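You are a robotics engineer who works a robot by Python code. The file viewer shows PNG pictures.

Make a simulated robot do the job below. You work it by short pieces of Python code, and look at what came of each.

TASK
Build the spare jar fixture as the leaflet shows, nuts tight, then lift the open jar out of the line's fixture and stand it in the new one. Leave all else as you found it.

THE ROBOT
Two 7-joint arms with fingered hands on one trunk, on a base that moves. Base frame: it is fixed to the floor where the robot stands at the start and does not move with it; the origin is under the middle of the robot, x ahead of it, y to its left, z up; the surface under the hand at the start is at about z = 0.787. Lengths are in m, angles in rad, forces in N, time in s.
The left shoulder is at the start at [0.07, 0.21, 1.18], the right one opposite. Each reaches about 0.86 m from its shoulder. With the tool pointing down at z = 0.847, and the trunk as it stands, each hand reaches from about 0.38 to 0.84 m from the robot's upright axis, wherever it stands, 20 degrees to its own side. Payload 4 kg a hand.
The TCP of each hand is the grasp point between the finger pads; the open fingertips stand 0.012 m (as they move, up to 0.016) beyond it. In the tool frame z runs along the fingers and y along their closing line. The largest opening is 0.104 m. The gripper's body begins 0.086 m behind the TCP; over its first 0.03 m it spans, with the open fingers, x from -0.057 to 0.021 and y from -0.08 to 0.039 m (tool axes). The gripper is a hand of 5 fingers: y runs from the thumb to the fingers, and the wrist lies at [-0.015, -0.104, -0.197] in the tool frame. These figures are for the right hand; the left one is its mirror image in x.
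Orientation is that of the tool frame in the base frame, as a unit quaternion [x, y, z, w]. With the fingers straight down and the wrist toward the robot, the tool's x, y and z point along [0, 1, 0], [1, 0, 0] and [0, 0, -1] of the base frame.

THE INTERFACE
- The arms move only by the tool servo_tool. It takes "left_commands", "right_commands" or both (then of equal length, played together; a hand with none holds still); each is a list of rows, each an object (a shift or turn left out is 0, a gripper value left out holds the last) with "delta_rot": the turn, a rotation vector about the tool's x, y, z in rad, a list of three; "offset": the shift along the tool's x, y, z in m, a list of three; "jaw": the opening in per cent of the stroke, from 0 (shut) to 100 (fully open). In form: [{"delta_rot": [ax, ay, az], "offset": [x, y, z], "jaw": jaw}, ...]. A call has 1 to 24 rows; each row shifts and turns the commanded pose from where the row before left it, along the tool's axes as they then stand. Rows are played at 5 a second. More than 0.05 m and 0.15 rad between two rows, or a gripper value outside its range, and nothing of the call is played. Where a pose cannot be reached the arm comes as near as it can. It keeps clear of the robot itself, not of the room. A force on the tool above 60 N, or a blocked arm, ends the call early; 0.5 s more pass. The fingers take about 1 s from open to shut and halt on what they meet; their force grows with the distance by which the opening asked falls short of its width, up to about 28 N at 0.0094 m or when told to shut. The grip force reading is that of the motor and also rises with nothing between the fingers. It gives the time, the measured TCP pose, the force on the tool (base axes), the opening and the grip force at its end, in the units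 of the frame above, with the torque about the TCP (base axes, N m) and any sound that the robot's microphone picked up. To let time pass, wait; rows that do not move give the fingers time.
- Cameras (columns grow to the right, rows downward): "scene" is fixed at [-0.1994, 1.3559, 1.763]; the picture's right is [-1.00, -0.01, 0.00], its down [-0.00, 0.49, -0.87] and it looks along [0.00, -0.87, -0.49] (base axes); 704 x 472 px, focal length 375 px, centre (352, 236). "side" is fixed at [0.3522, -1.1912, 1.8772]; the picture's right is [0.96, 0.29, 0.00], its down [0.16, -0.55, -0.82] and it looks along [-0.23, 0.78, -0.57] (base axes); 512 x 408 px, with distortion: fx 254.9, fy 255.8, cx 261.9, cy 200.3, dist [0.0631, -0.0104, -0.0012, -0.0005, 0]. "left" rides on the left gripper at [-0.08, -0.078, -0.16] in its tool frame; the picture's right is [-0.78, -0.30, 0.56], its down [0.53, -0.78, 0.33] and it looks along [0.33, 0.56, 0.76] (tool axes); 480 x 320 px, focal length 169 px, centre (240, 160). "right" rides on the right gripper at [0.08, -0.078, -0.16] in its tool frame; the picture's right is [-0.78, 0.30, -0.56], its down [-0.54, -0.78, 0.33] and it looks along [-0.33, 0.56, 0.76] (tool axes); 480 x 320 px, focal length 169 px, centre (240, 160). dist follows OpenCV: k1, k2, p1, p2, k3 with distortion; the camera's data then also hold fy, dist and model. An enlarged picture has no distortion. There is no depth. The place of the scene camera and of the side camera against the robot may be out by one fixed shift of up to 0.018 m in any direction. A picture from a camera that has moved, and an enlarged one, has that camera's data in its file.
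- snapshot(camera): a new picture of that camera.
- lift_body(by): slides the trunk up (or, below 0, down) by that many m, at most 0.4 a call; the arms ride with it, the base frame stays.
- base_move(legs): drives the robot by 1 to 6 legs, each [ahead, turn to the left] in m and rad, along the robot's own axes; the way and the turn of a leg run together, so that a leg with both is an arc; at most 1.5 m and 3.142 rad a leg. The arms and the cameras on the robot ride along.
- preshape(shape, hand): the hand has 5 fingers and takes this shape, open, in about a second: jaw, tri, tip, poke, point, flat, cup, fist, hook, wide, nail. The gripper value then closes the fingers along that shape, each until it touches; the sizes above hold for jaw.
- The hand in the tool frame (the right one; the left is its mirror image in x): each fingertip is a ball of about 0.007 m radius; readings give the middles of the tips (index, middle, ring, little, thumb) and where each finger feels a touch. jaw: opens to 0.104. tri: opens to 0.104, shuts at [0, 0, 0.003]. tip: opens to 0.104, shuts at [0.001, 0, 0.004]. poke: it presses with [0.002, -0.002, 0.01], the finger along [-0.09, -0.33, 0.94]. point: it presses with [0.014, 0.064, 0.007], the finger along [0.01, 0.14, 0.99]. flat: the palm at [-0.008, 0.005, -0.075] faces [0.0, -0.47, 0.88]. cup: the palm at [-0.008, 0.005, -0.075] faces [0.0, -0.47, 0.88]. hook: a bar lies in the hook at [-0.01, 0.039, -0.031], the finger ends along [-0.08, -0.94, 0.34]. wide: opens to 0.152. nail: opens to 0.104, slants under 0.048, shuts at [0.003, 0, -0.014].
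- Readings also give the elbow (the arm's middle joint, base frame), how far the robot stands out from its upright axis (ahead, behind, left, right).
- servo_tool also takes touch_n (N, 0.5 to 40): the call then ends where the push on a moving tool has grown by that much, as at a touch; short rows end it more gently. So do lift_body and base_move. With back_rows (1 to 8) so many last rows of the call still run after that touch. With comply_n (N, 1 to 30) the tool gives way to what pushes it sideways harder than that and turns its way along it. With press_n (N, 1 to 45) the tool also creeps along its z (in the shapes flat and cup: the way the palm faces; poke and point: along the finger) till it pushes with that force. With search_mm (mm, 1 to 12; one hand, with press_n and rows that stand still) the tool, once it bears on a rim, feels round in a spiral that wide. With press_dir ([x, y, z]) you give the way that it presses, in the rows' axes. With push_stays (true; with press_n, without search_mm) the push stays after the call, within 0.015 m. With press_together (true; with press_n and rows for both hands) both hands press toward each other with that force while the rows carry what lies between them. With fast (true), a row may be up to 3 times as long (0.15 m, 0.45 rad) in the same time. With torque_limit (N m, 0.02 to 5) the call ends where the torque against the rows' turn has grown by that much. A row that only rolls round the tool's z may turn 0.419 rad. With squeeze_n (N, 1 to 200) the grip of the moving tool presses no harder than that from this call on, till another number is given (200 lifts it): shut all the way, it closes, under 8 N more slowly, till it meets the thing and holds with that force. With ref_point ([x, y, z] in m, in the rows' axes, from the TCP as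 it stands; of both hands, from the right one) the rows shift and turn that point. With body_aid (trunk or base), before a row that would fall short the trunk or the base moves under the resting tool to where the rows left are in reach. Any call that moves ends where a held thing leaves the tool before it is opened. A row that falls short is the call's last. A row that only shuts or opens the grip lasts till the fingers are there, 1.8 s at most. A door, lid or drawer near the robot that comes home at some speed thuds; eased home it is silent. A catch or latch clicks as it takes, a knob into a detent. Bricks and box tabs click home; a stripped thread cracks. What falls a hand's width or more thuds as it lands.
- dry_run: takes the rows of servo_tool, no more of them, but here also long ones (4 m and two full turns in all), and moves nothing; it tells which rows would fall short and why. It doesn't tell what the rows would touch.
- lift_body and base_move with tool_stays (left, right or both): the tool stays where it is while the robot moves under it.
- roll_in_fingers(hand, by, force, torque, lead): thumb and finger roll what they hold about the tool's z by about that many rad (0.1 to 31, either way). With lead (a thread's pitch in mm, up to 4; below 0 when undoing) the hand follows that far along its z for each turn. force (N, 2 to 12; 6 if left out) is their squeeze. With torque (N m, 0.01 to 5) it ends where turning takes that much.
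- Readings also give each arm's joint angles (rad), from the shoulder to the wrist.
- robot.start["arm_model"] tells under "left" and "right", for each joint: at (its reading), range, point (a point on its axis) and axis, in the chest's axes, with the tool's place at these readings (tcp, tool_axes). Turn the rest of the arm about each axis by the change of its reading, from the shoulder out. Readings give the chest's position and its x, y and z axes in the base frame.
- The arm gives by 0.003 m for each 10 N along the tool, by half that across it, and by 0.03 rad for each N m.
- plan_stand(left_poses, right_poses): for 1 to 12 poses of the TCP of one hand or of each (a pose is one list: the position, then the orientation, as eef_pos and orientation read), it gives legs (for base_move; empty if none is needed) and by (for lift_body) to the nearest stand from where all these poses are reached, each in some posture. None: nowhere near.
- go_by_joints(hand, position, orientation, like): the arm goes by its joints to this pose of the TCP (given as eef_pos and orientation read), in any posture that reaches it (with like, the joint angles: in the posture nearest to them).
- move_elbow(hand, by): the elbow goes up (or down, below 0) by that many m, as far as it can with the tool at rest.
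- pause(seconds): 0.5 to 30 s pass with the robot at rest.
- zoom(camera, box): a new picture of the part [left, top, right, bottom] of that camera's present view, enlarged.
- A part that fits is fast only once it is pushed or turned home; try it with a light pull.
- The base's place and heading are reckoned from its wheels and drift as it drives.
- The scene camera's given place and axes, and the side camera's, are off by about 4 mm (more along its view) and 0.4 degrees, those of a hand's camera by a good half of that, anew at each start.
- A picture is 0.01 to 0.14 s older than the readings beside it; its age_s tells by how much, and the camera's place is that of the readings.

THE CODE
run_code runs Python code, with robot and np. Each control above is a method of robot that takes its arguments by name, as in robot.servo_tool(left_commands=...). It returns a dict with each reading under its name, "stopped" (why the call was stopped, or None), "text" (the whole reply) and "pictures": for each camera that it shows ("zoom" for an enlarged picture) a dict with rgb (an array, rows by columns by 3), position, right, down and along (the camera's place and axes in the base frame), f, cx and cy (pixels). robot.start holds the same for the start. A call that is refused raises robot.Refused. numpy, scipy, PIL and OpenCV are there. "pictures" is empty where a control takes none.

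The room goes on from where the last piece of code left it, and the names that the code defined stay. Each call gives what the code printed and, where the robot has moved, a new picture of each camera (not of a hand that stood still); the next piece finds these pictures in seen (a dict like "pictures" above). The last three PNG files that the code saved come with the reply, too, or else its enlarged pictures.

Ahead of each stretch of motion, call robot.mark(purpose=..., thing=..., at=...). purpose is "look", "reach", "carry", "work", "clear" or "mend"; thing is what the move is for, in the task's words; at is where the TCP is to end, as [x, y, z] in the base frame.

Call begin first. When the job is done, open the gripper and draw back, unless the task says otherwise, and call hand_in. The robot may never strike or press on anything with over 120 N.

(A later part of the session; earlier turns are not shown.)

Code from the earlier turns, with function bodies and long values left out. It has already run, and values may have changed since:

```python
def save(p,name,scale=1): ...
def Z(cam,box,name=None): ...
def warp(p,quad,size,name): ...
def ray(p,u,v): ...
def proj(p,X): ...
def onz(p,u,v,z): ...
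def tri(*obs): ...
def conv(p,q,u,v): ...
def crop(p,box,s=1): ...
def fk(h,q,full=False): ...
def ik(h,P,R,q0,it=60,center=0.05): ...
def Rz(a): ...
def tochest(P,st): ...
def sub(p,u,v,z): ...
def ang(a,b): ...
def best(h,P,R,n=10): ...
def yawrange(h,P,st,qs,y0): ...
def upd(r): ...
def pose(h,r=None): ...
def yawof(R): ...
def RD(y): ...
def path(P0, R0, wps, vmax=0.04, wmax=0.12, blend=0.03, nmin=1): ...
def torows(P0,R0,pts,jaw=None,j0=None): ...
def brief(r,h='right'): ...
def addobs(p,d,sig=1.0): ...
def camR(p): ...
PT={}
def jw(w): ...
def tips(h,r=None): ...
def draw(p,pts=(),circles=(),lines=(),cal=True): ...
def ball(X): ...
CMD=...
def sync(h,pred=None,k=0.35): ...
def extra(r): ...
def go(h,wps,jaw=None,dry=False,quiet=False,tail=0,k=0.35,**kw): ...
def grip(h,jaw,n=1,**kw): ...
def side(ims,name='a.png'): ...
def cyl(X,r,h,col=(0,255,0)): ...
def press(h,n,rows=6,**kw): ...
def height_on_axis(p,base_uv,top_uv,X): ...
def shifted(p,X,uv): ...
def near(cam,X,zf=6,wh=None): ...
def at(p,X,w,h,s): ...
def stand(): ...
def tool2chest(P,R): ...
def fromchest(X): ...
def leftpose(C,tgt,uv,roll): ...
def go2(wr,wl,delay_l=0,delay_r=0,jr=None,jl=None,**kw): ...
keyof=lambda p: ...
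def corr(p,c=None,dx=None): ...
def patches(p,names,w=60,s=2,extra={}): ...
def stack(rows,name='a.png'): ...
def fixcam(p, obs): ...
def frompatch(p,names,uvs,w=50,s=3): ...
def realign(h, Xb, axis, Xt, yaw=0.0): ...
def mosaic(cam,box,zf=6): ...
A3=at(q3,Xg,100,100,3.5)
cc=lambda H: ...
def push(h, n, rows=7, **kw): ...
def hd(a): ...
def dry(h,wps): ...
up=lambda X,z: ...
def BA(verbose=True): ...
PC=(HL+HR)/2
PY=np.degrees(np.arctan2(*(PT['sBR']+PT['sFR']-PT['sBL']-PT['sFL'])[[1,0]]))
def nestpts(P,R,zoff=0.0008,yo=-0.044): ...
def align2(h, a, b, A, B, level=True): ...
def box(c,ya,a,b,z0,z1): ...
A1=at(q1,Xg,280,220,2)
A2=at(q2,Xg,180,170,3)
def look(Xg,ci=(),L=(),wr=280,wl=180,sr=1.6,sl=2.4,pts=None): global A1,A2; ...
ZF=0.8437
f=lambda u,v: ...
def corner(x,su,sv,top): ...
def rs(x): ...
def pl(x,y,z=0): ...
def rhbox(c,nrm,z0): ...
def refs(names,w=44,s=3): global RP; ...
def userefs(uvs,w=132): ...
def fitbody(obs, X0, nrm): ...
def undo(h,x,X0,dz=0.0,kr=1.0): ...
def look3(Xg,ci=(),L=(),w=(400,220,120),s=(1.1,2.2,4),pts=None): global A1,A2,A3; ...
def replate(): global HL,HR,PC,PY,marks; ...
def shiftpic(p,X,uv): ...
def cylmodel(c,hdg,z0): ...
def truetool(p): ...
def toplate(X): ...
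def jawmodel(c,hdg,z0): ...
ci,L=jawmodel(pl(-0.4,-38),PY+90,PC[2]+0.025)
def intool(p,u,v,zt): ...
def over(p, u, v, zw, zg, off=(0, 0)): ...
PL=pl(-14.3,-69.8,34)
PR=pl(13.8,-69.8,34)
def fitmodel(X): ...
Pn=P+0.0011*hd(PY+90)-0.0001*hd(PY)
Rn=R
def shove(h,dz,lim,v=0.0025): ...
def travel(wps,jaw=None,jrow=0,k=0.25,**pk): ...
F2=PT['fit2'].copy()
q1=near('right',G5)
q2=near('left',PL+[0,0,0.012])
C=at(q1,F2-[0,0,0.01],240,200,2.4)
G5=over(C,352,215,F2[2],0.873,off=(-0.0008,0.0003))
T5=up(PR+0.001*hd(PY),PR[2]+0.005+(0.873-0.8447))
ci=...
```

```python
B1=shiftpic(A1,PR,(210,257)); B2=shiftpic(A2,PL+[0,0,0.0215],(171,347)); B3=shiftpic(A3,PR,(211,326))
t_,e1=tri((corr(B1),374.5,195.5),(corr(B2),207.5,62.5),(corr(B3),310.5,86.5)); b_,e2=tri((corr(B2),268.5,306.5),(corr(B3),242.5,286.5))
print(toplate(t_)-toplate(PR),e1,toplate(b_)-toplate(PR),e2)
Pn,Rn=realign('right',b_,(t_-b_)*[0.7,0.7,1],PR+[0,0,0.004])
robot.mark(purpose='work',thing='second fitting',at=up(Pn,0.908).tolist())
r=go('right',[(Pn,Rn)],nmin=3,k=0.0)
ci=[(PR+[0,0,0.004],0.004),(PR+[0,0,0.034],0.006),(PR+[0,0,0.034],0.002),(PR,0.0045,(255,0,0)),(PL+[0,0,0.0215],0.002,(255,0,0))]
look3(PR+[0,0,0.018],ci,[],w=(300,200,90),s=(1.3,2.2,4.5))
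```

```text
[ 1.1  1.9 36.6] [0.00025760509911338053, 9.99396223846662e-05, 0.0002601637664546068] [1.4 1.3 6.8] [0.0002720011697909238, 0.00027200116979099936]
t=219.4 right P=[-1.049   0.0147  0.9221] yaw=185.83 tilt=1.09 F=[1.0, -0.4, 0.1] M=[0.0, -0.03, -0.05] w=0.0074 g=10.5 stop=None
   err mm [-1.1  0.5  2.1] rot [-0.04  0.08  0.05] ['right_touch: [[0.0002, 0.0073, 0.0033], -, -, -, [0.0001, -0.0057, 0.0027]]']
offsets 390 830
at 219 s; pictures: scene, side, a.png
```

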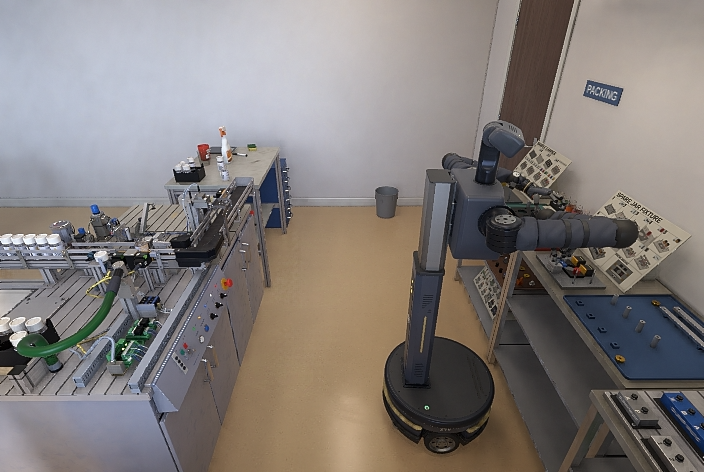

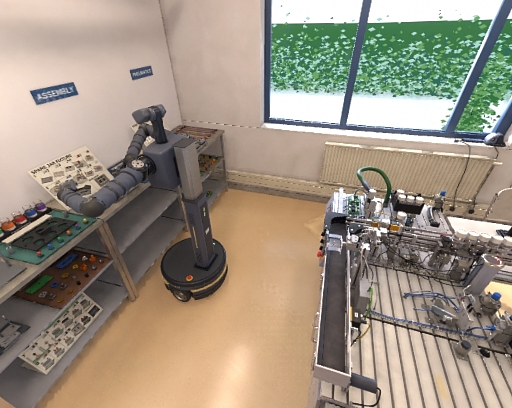

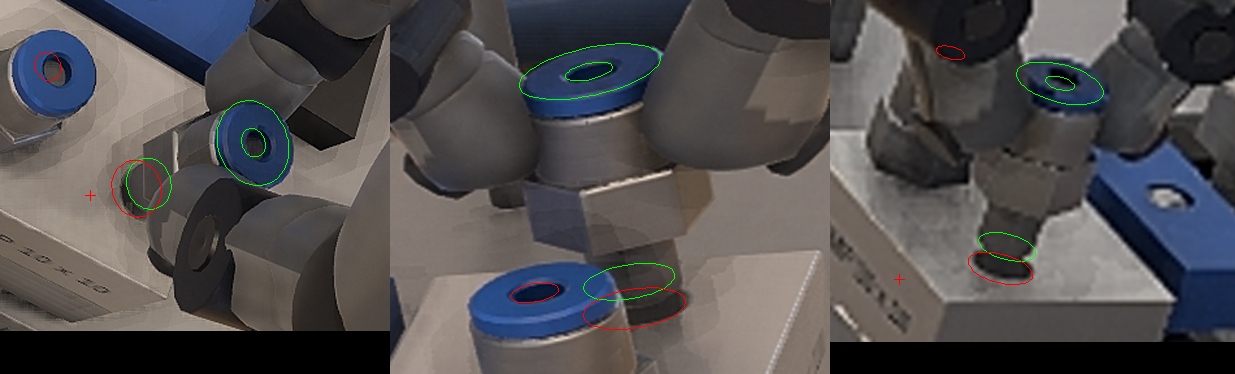

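```python
r=go('right',[(Pn+[0,0,-0.014],None)],vmax=0.002,touch_n=3.5,blend=0)
dz=pose('right')[0][2]-0.9215; print('dz',dz)
if dz<-0.0045:
    CMD['right']=(up(Pn,pose('right')[0][2]),Rn)
    r=shove('right',0.0165,22)
ci=[(PR+[0,0,0.0215],0.006),(PR,0.0045,(255,0,0)),(PL+[0,0,0.0215],0.002,(255,0,0))]
look3(PR+[0,0,0.012],ci,[],w=(300,200,90),s=(1.2,2,4))
```

```text
t=220.8 right P=[-1.0497  0.0135  0.9183] yaw=185.83 tilt=1.13 F=[0.4, 1.4, 1.1] M=[0.0, 0.02, 0.03] w=0.0074 g=10.0 stop=stopped in row 4 (right hand): the force on the tool changed by as much as was asked; the commanded pose now lies on the row's line, as far along as the tool got
   err mm [-1.8 -0.7 12.3] rot [0.04 0.17 0.05] ['right_touch: [[-0.0002, 0.0072, 0.003], -, -, -, [0.0002, -0.0063, 0.0029]]', "stopped in row 4 (right hand): the force on the tool changed by as much as was asked; the commanded pose now lies on the row's line, as far along as the tool got"]
dz -0.0031999999999999806
offsets 360 760
at 221 s; pictures: scene, side, a.png
```

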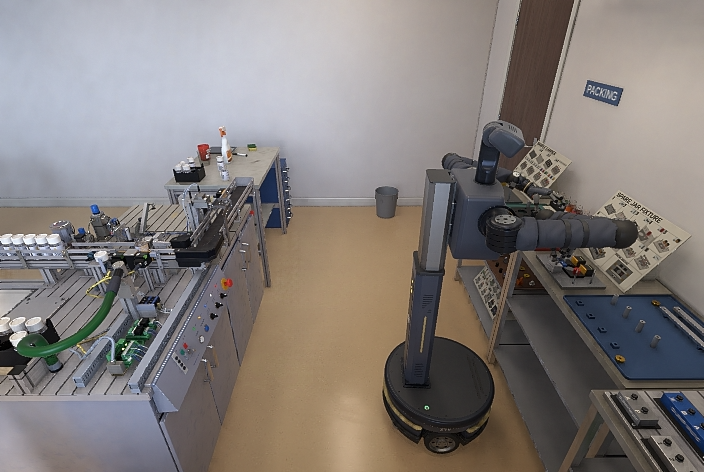

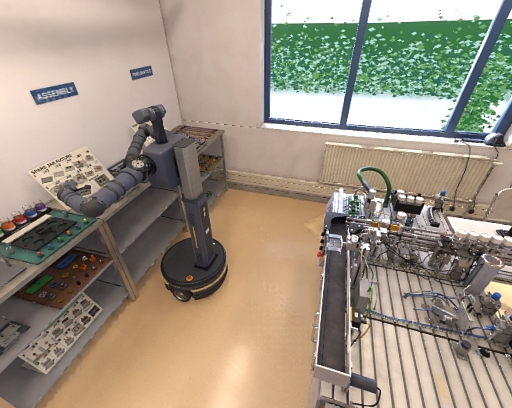

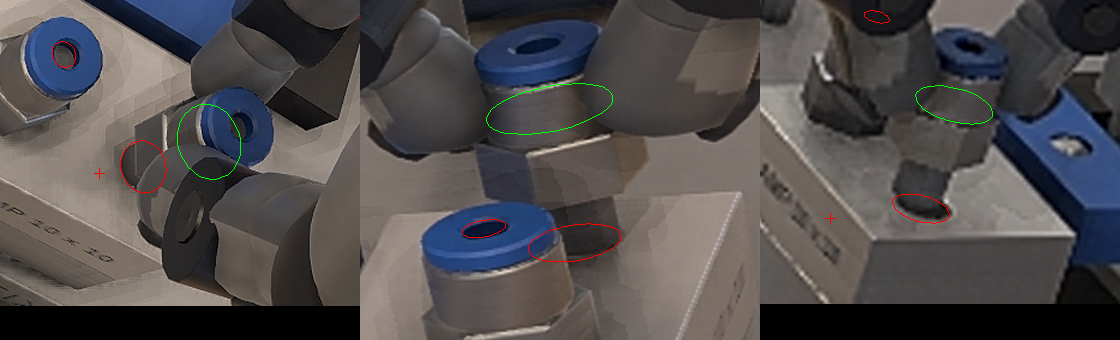

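```python
CMD['right']=(up(Pn,0.9172),Rn); Pn=Pn+[0.0002,0.0008,0]
r=go('right',[(up(Pn,0.9172),None),(up(Pn,0.908),None)],vmax=0.002,touch_n=7,blend=0,k=0)
zz=pose('right')[0][2]; print(zz)
if zz<0.9158:
    CMD['right']=(up(Pn,0.908 if not r['stopped'] else zz-0.0007),Rn)
    r=shove('right',CMD['right'][0][2]-0.8985,22)
look3(PR+[0,0,0.012],ci,[],w=(300,200,90),s=(1.2,2,4))
```

```text
t=222.4 right P=[-1.048   0.0151  0.9193] yaw=185.75 tilt=1.31 F=[0.2, 0.2, 2.8] M=[-0.02, -0.02, 0.02] w=0.0064 g=10.5 stop=stopped in row 5 (right hand): the force on the tool changed by as much as was asked; the commanded pose now lies on the row's line, as far along as the tool got
   err mm [-0.3  0.1 11.3] rot [-0.21  0.23 -0.04] ['right_touch: [[0.0, 0.0063, 0.0048], -, -, -, [0.0004, -0.0058, 0.0027]]', "stopped in row 5 (right hand): the force on the tool changed by as much as was asked; the commanded pose now lies on the row's line, as far along as the tool got"]
0.9193
offsets 360 760
at 222 s; pictures: scene, side, a.png
```

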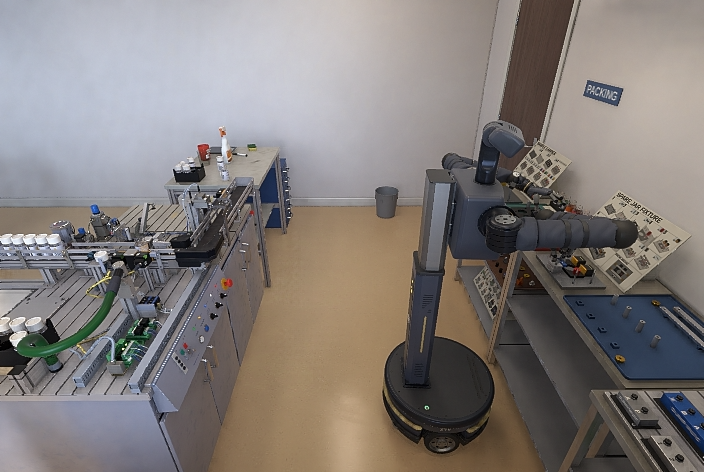

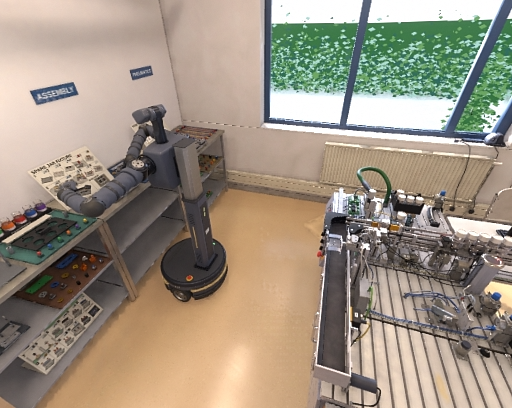

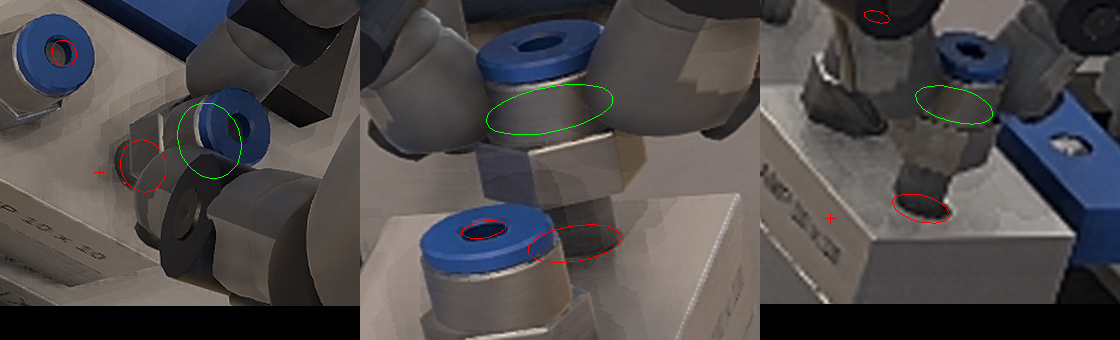

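```python
Xg=PR+[0,0,0.003]; qs=[near(c,Xg) for c in('right','left','scene')]
D=[at(q,Xg,w,w,480/w) for q,w in zip(qs,(110,80,36))]
side([draw(d,[],[(PR,0.0045,(255,0,0))]) for d in D])
B1=shiftpic(A1,PL+[0,0,0.0215],(59,52)); B2=shiftpic(A2,PL+[0,0,0.0215],(123,230)); B3=shiftpic(A3,PR,(162,207))
t_,e1=tri((corr(B1),238.5,127.5),(corr(B2),180.5,45.5),(corr(B3),212.5,49.5)); print(toplate(t_)-toplate(PR),e1)
```

```text
[-0.5 -0.3 32. ] [0.00024430078072404745, 0.00041454353784413063, 0.0006519942500337771]
at 222 s; pictures: a.png
```

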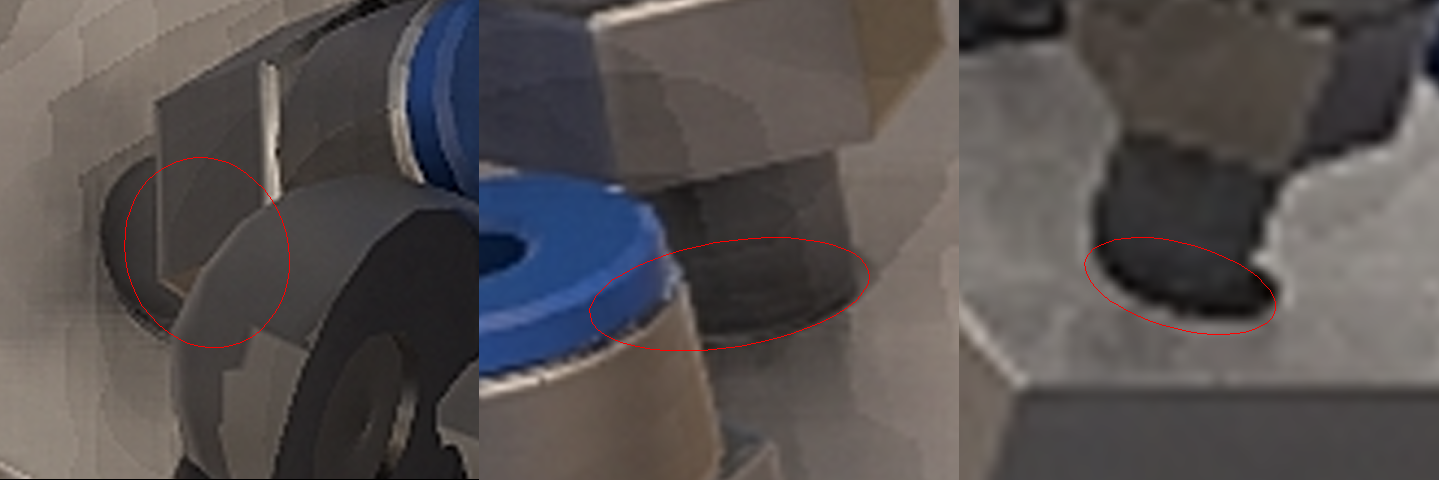

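```python
CMD['right']=(up(Pn,0.9165),Rn); Pn=Pn+[-0.0005,0.0005,0]
r=go('right',[(up(Pn,0.9200),None)],nmin=2,k=0,quiet=True)
qs=[near(c,Xg) for c in('right','left','scene')]
D=[at(q,Xg,w,w,480/w) for q,w in zip(qs,(110,80,36))]
side([draw(d,[],[(PR,0.0045,(255,0,0))]) for d in D]); brief(r)
```

```text
t=223.3 right P=[-1.05    0.0145  0.9192] yaw=185.83 tilt=1.09 F=[0.2, -0.1, 0.0] M=[0.02, -0.02, -0.01] w=0.0063 g=10.4 stop=None
at 223 s; pictures: scene, side, a.png
```

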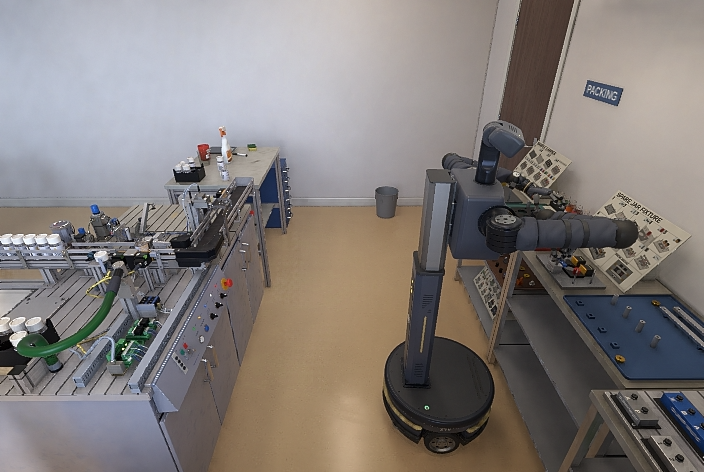

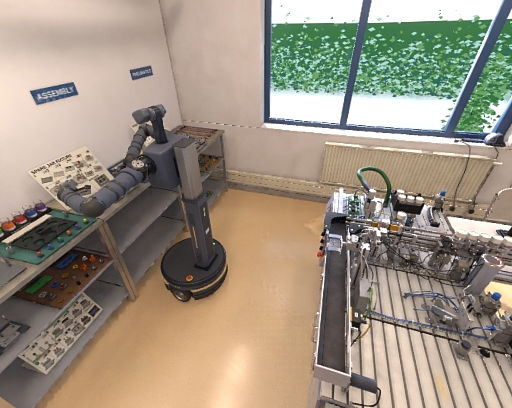

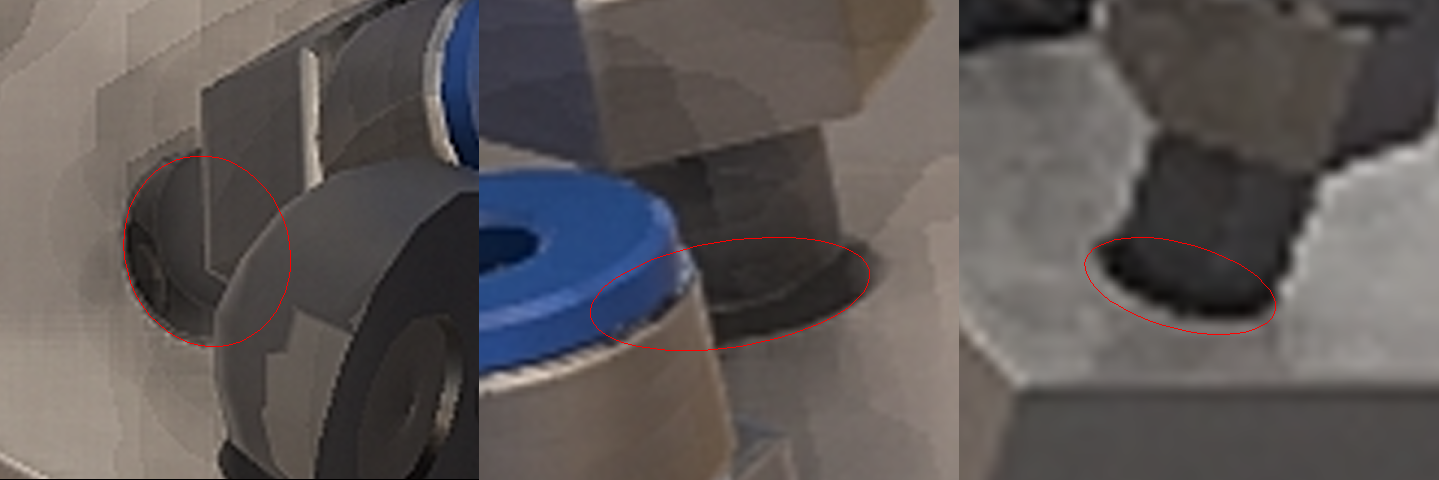

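```python
Pn=Pn+[0.0004,0,0]
r=go('right',[(up(Pn,0.9195),None),(up(Pn,0.910),None)],vmax=0.002,touch_n=6,blend=0,k=0)
zz=pose('right')[0][2]; print(zz)
if zz<0.9166:
    CMD['right']=(up(Pn,0.910 if not r['stopped'] else zz-0.001),Rn)
    r=shove('right',CMD['right'][0][2]-0.8995,22)
look3(PR+[0,0,0.012],ci,[],w=(300,200,90),s=(1.2,2,4))
```

```text
t=224.9 right P=[-1.0484  0.0141  0.9136] yaw=185.83 tilt=1.23 F=[0.2, -1.0, 5.0] M=[0.01, -0.01, 0.01] w=0.0063 g=9.8 stop=None
   err mm [-0.6 -1.4  3.6] rot [-0.05  0.24  0.05] ['right_touch: [[-0.0002, 0.0066, 0.0037], -, -, -, [0.0004, -0.0061, 0.003]]']
0.9136
t=226.3 right P=[-1.0492  0.0138  0.9064] yaw=185.67 tilt=1.60 F=[-0.1, -0.4, 15.0] M=[0.0, -0.01, 0.03] w=0.0065 g=9.9 stop=None
   err mm [-1.4 -1.7  6.9] rot [-0.23  0.56 -0.11] ['right_touch: [[0.0003, 0.0069, 0.0036], -, -, -, [-0.0003, -0.0074, 0.0043]]', 'heard: snap']
offsets 360 760
at 226 s; pictures: scene, right, side, a.png
```

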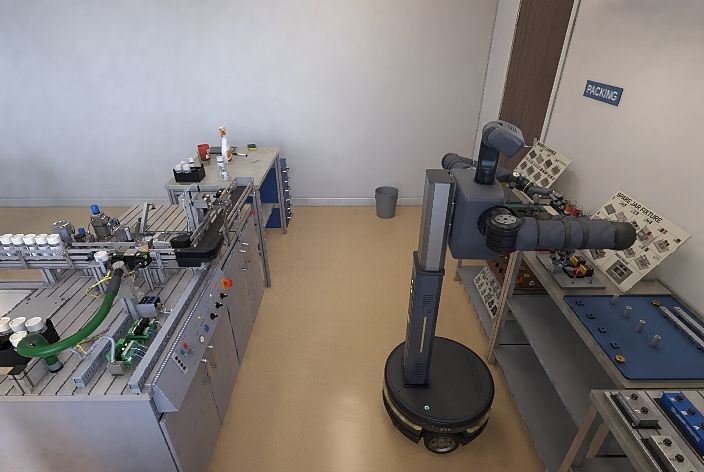

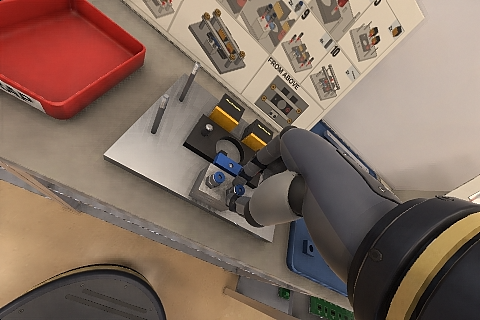

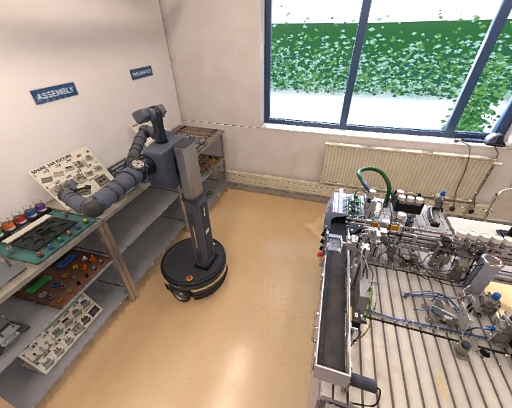

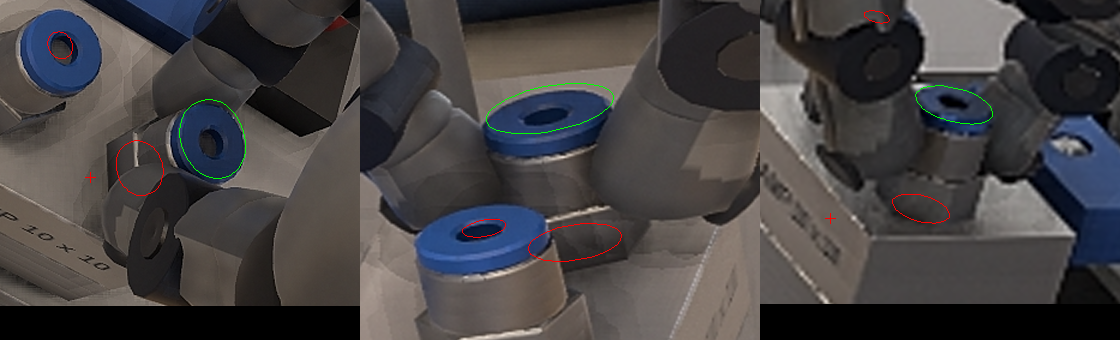

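```python
robot.mark(purpose='clear',thing='second fitting',at=up(Pn,0.95).tolist())
r=go('right',[(up(Pn,0.9075),None)],jaw=jw(0.028),tail=1,quiet=True,k=0)
S=PT['sp1'].copy(); G6=up(S,0.8825)
robot.mark(purpose='reach',thing='first spacer',at=G6.tolist())
r=travel([(up(Pn,0.955),None),(up(G6,0.955)+[0.02,-0.03,0],RD(180)),(up(G6,0.925),None)],k=0.3)
r=upd(robot.preshape(shape='tri',hand='right'))
q1=near('right',S); q2=near('left',pl(0,-60,40)); C=at(q1,S-[0,0,0.015],260,220,2.2)
side([draw(C,[S],[(S,0.009),(S,0.004),(up(S,ZF),0.009)]),draw(at(q2,pl(0,-60,40),280,220,2.2),[],[(PR+[0,0,0.0215],0.006),(PL+[0,0,0.0215],0.006)],L)])
```

```text
t=229.7 right P=[-1.1992  0.1985  0.925 ] yaw=180.00 tilt=0.41 F=[-0.5, -0.7, -0.4] M=[-0.02, 0.02, -0.01] w=0.0259 g=0.2 stop=None
   err [-0.7  0.8  0. ] []
at 231 s; pictures: scene, right, side, a.png
```

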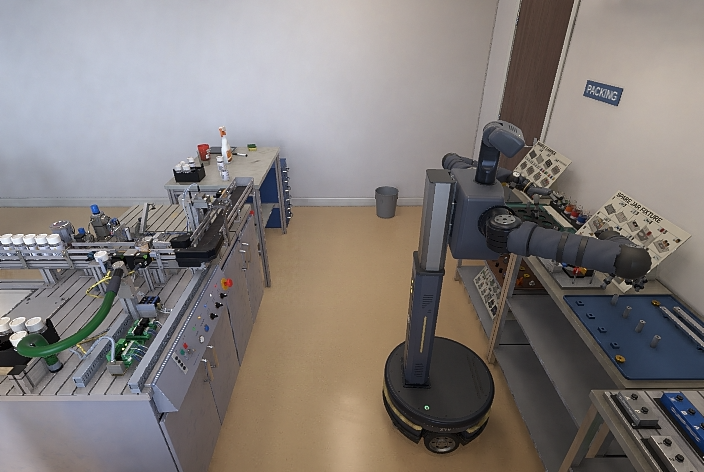

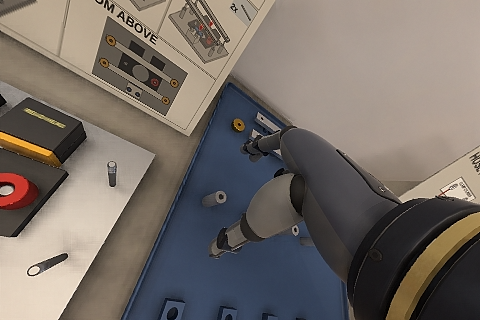

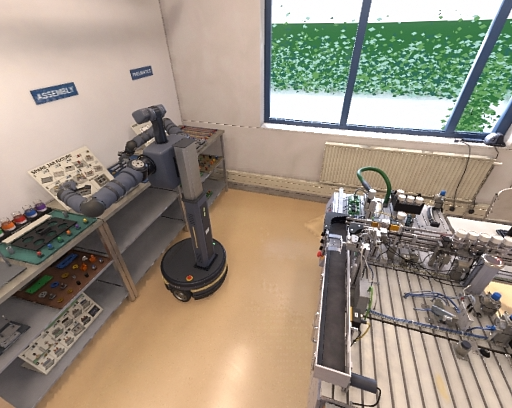

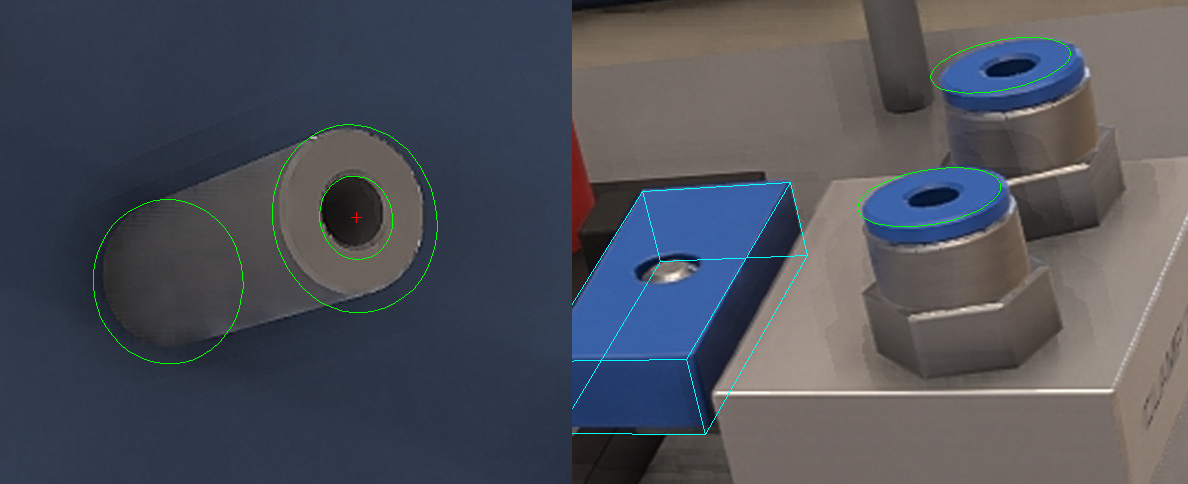

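```python
def stud(k): return PT[k].copy()
def spacer_pick_carry(C,uv,S,k,name):
    G=over(C,*uv,S[2],0.8825,off=(-0.0005,0.0012))
    r=go('right',[(up(G,0.905),None),(G,None)],jaw=jw(0.03),vmax=0.009,k=0.0,blend=0.004,quiet=True)
    r=grip('right',0,squeeze_n=7)
    St=stud(k); Rw=RD(PY+90); T=up(St-Rw@np.array([0,0.0012,0]),St[2]+0.005+0.0388)
    robot.mark(purpose='carry',thing=name,at=up(T,0.8945).tolist())
    r=go('right',[(up(G,0.965),None),(up(0.5*(G+T),0.995),RD(183)),(up(T,0.99)+[0,0.008,0],Rw),(T,None)],blend=0.016,k=0.0)
    ci=cyl(St+[0,0,0.005],0.008,0.044)+[(St+[0,0,0.049],0.0036),(St,0.002,(255,0,0)),(St-[0,0,0.018],0.003,(255,0,0))]
    look3(St+[0,0,0.018],ci,[],w=(320,270,110),s=(1.6,2,4.8),pts=[])
    return St
St=spacer_pick_carry(C,(353,211),S,'sBL','first spacer')
```

```text
in tool mm [-0.6 -1.3 37.5]
t=234.3 right P=[-1.1975  0.1978  0.8833] yaw=180.00 tilt=0.47 F=[-0.7, -0.2, 0.3] M=[0.01, -0.01, 0.03] w=0.0078 g=7.2 stop=None
    [0.0088, 0.0096, 0.0043] [-0.0002, -0.0122, 0.0028] ['left_mean force: [-0.18, 0.29, 0.15]', 'right_mean force: [-0.09, -0.03, 0.12]', 'right_touch: [[0.0058, 0.0062, 0.0042], [-0.0036, 0.0082, 0.0035], -, -, [-0.0011, -0.0058, 0.0029]]']
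t=237.3 right P=[-1.1442 -0.1057  0.969 ] yaw=185.68 tilt=0.26 F=[-0.7, -0.9, -0.4] M=[-0.02, 0.0, 0.04] w=0.0077 g=6.8 stop=None
   err mm [-3.2  1.6 -0.6] rot [ 0.24  0.09 -0.11] ['right_touch: [[0.0062, 0.0052, 0.0038], [-0.0043, 0.0067, 0.0029], -, -, [-0.0004, -0.0065, 0.0035]]']
offsets 512 1052
at 237 s; pictures: scene, right, side, a.png
```

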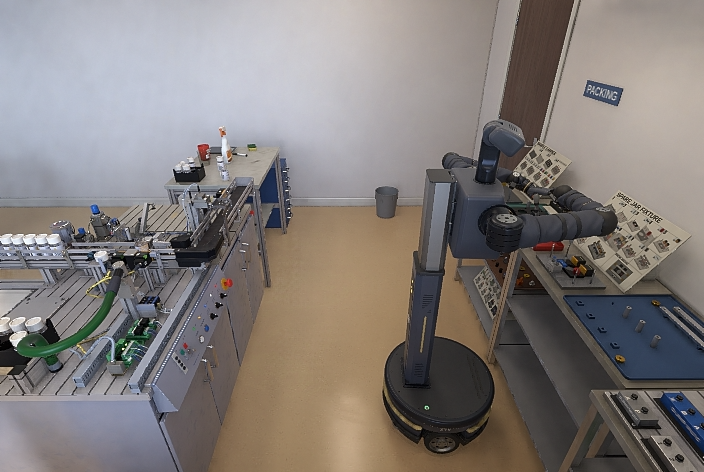

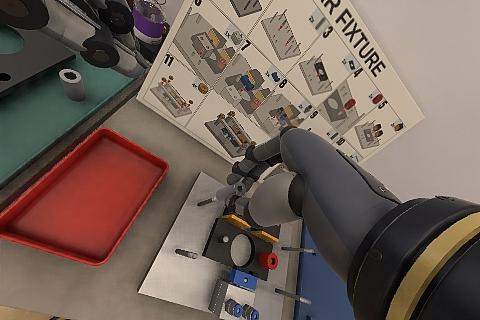

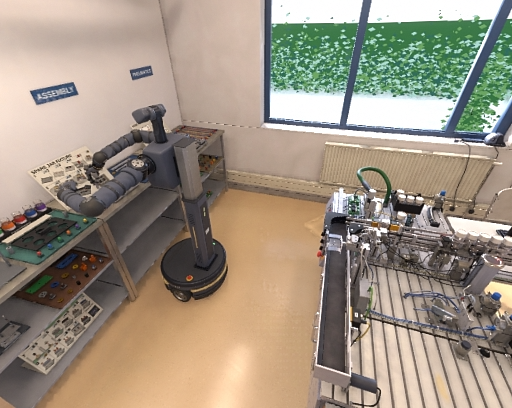

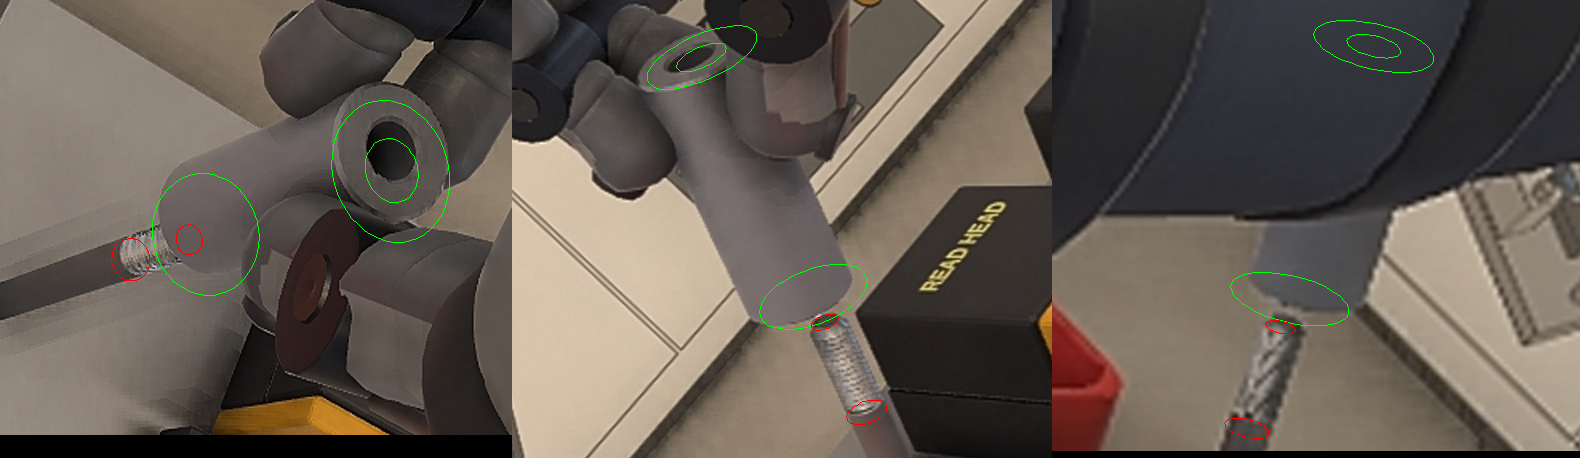

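```python
def spacer_place(St,name,rt,rb,lt,lb,sb,ls,ss,rs=None,stt=None):
    B1=A1 if rs is None else shiftpic(A1,St-[0,0,0.017],rs); B2=shiftpic(A2,St,ls); B3=None if ss is None else shiftpic(A3,St,ss)
    f=lambda B,uv:(corr(B),uv[0]+.5,uv[1]+.5)
    t_,e1=tri(*([f(B1,rt),f(B2,lt)]+([f(B3,stt)] if stt else []))); b_,e2=tri(*([f(B1,rb),f(B2,lb)]+([f(B3,sb)] if sb else [])))
    print('top',toplate(t_)-toplate(St),np.round(e1,4),'bottom',toplate(b_)-toplate(St),np.round(e2,4))
    Pn,Rn=realign('right',b_,(t_-b_)*[0.6,0.6,1],St+[0,0,0.003])
    robot.mark(purpose='work',thing=name,at=up(Pn,0.8945).tolist())
    r=go('right',[(Pn,Rn)],nmin=2,k=0.0,quiet=True)
    r=go('right',[(Pn+[0,0,-0.014],None)],vmax=0.003,touch_n=3,blend=0,k=0)
    if not r['stopped']:
        r=go('right',[(Pn+[0,0,-0.077],None)],vmax=0.005,touch_n=4,blend=0,k=0)
    print('dz',pose('right')[0][2]-Pn[2])
    B=up(St,PC[2]); look3(B+[0,0,0.04],cyl(B,0.008,0.044),[],w=(320,270,110),s=(1.1,1.4,3.4),pts=[St])
    return Pn,Rn
Pn,Rn=spacer_place(St,'first spacer',(390,147),(210,215),(183,58),(290,290),(259,284),(315,320),(234,319),rs=(136,256))
```

```text
top [-1.   1.5 49. ] [0.0006 0.0006] bottom [-0.5  2.   5.9] [0.0005 0.0004 0.0005]
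t=239.9 right P=[-1.1395 -0.1073  0.9529] yaw=185.84 tilt=0.46 F=[0.0, 0.1, 0.0] M=[-0.01, 0.0, 0.01] w=0.0076 g=7.3 stop=None
   err mm [-0.1 -0.9  0.1] rot [0.04 0.04 0.05] ['right_touch: [[0.0063, 0.0074, 0.0039], [-0.0048, 0.0072, 0.0035], -, -, [-0.0004, -0.0063, 0.0025]]']
t=241.2 right P=[-1.1406 -0.1062  0.9474] yaw=185.68 tilt=0.46 F=[0.3, 0.6, -0.5] M=[0.0, 0.04, 0.02] w=0.0101 g=6.9 stop=stopped in row 4 (right hand): the force on the tool changed by as much as was asked; the commanded pose now lies on the row's line, as far along as the tool got
   err mm [-1.2  0.2 57.6] rot [ 0.04  0.04 -0.11] ['right_touch: [[0.0059, 0.0054, 0.0028], [-0.005, 0.0072, 0.003], -, -, [-0.0013, -0.0069, 0.0019]]', "stopped in row 4 (right hand): the force on the tool changed by as much as was asked; the commanded pose now lies on the row's line, as far along as the tool got"]
dz -0.01940496352668375
offsets 352 730
at 241 s; pictures: scene, right, side, a.png
```

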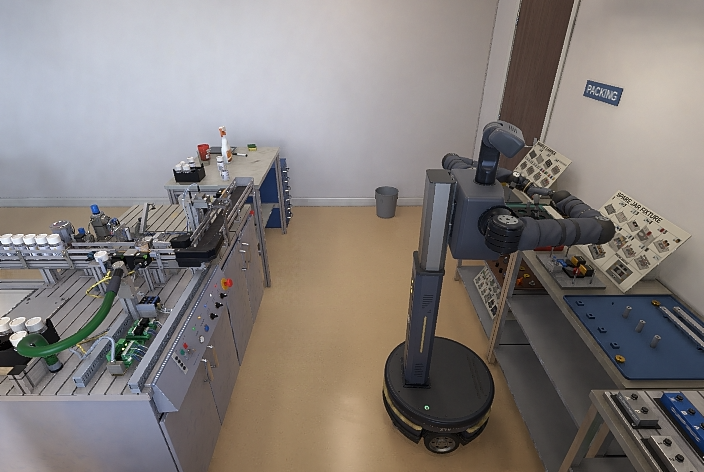

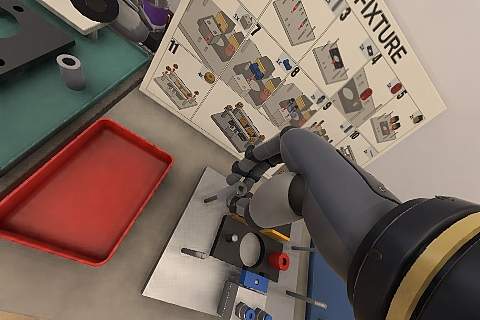

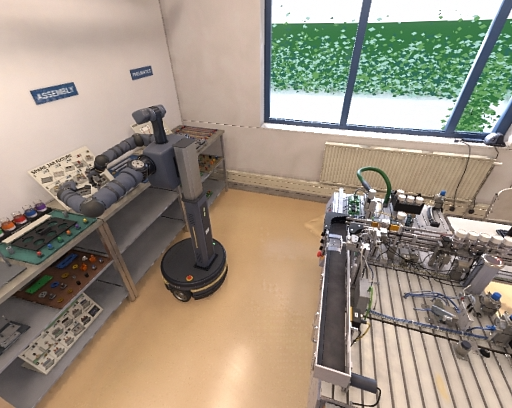

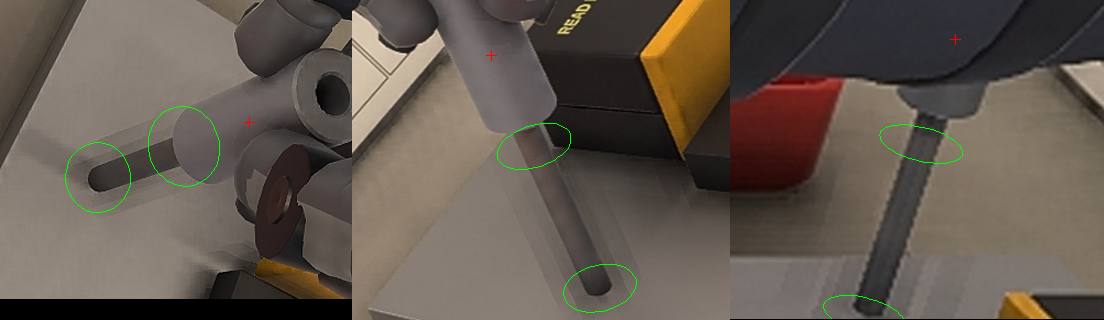

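```python
CMD['right']=(up(Pn,0.9474),Rn); Pn=Pn+[-0.0005,0.0002,0]
r=go('right',[(up(Pn,0.9478),None),(up(Pn,0.891),None)],vmax=0.005,touch_n=7,blend=0,k=0)
B=up(St,PC[2]); look3(B+[0,0,0.04],cyl(B,0.008,0.044),[],w=(320,270,110),s=(1.1,1.4,3.4),pts=[St])
```

```text
t=244.3 right P=[-1.1414 -0.1074  0.8934] yaw=185.84 tilt=0.47 F=[-0.7, 1.1, 5.8] M=[-0.02, 0.03, 0.02] w=0.0067 g=6.6 stop=None
   err mm [-1.5 -1.2  2.4] rot [-0.04  0.12  0.05] ['right_touch: [[0.006, 0.0069, 0.0035], [-0.0048, 0.0067, 0.003], -, -, [-0.0006, -0.0056, 0.0034]]']
offsets 352 730
at 244 s; pictures: scene, right, side, a.png
```

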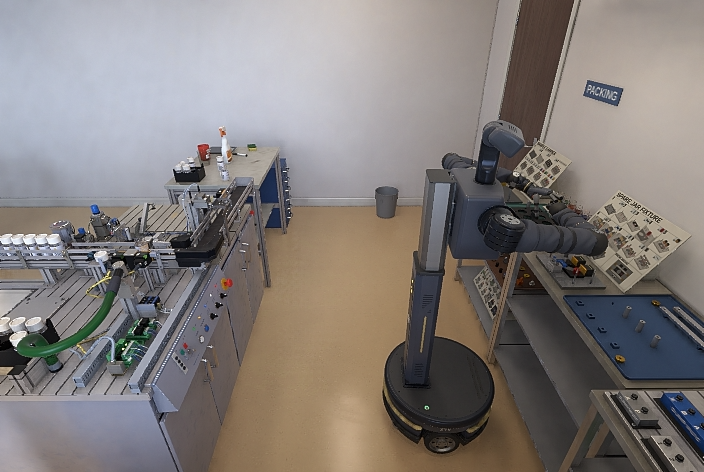

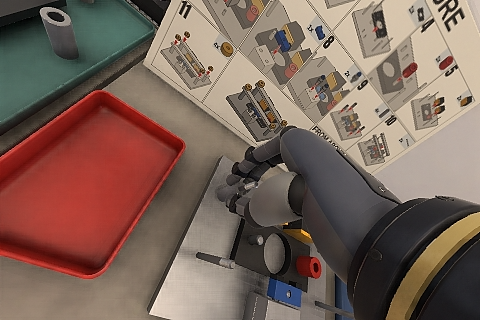

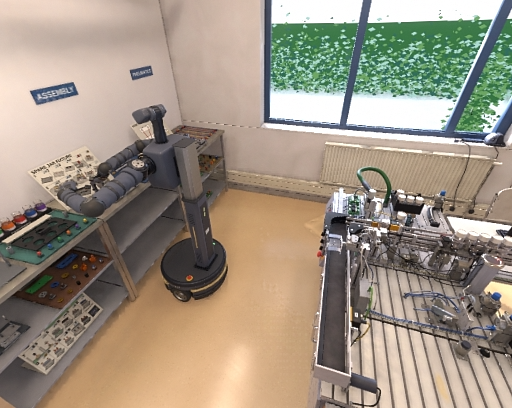

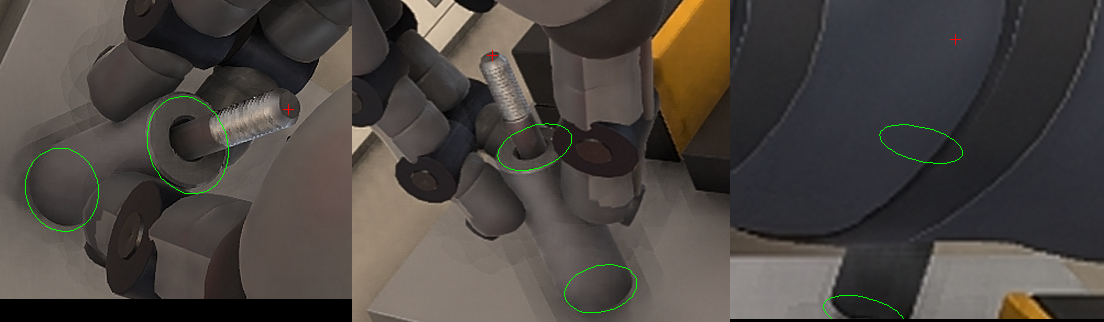

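```python
def next_spacer(Pn,key,prev,name,yaw=178):
    robot.mark(purpose='clear',thing=prev,at=up(Pn,0.955).tolist())
    P=up(Pn,0.8945)
    r=go('right',[(P,None)],jaw=jw(0.03),tail=1,quiet=True,k=0)
    S=PT[key].copy(); robot.mark(purpose='reach',thing=name,at=up(S,0.8825).tolist())
    r=travel([(up(Pn,0.965),None),(up(S,0.96)+[0,-0.02,0],RD(yaw)),(up(S,0.912),None)],k=0.3,blend=0.016)
    q1=near('right',S); C=at(q1,S-[0,0,0.012],260,220,2.0)
    draw(C,[S],[(S,0.008),(S,0.0036),(up(S,ZF),0.008)]).save('a.png'); return S,C
CMD['right']=(up(Pn,0.891),Rn)
S,C=next_spacer(Pn,'sp2','first spacer','second spacer')
```

```text
t=248.5 right P=[-1.205   0.267   0.9111] yaw=178.05 tilt=0.34 F=[0.0, 0.0, -0.8] M=[0.01, 0.0, 0.0] w=0.0282 g=0.1 stop=None
   err [ 0.6 -1.8 -0.9] []
at 249 s; pictures: scene, right, side, a.png
```

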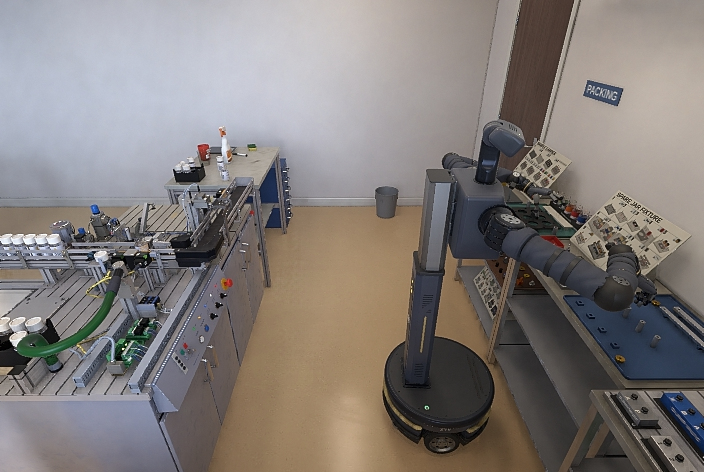

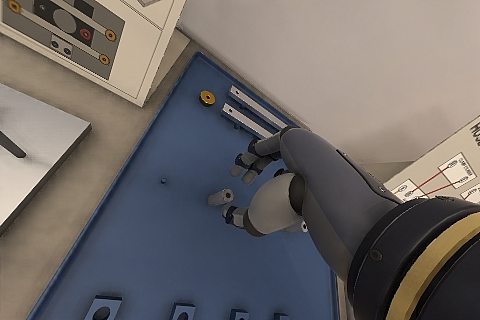

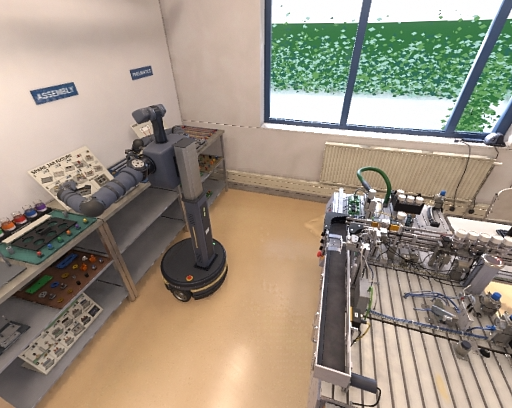

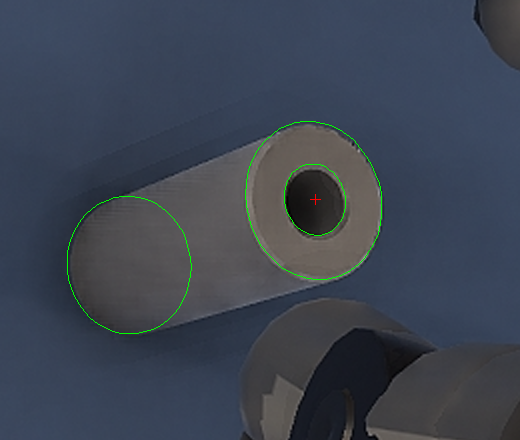

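```python
St=spacer_pick_carry(C,(316,202),S,'sFL','second spacer')
```

```text
in tool mm [-3.2  0.1 24.3]
t=251.2 right P=[-1.2046  0.2713  0.884 ] yaw=178.05 tilt=0.34 F=[0.4, -0.5, 0.6] M=[-0.03, -0.03, -0.01] w=0.0077 g=4.9 stop=None
    [0.0092, 0.0102, 0.0041] [0.0001, -0.0132, 0.003] ['left_mean force: [0.0, 0.01, 0.17]', 'right_mean force: [-0.03, 0.06, -0.09]', 'right_touch: [[0.006, 0.0057, 0.0041], [-0.004, 0.005, 0.0034], -, -, [-0.0014, -0.0078, 0.0027]]']
t=254.5 right P=[-1.0722 -0.1003  0.9709] yaw=185.59 tilt=0.23 F=[1.4, -0.4, -0.4] M=[0.0, 0.0, 0.0] w=0.0061 g=5.0 stop=None
   err mm [-0.6 -0.1  1.4] rot [ 0.17 -0.15 -0.2 ] ['right_touch: [[0.0056, 0.0053, 0.0034], [-0.0057, 0.005, 0.0039], -, -, [-0.0005, -0.0073, 0.0027]]']
offsets 512 1052
at 255 s; pictures: scene, right, side, a.png
```

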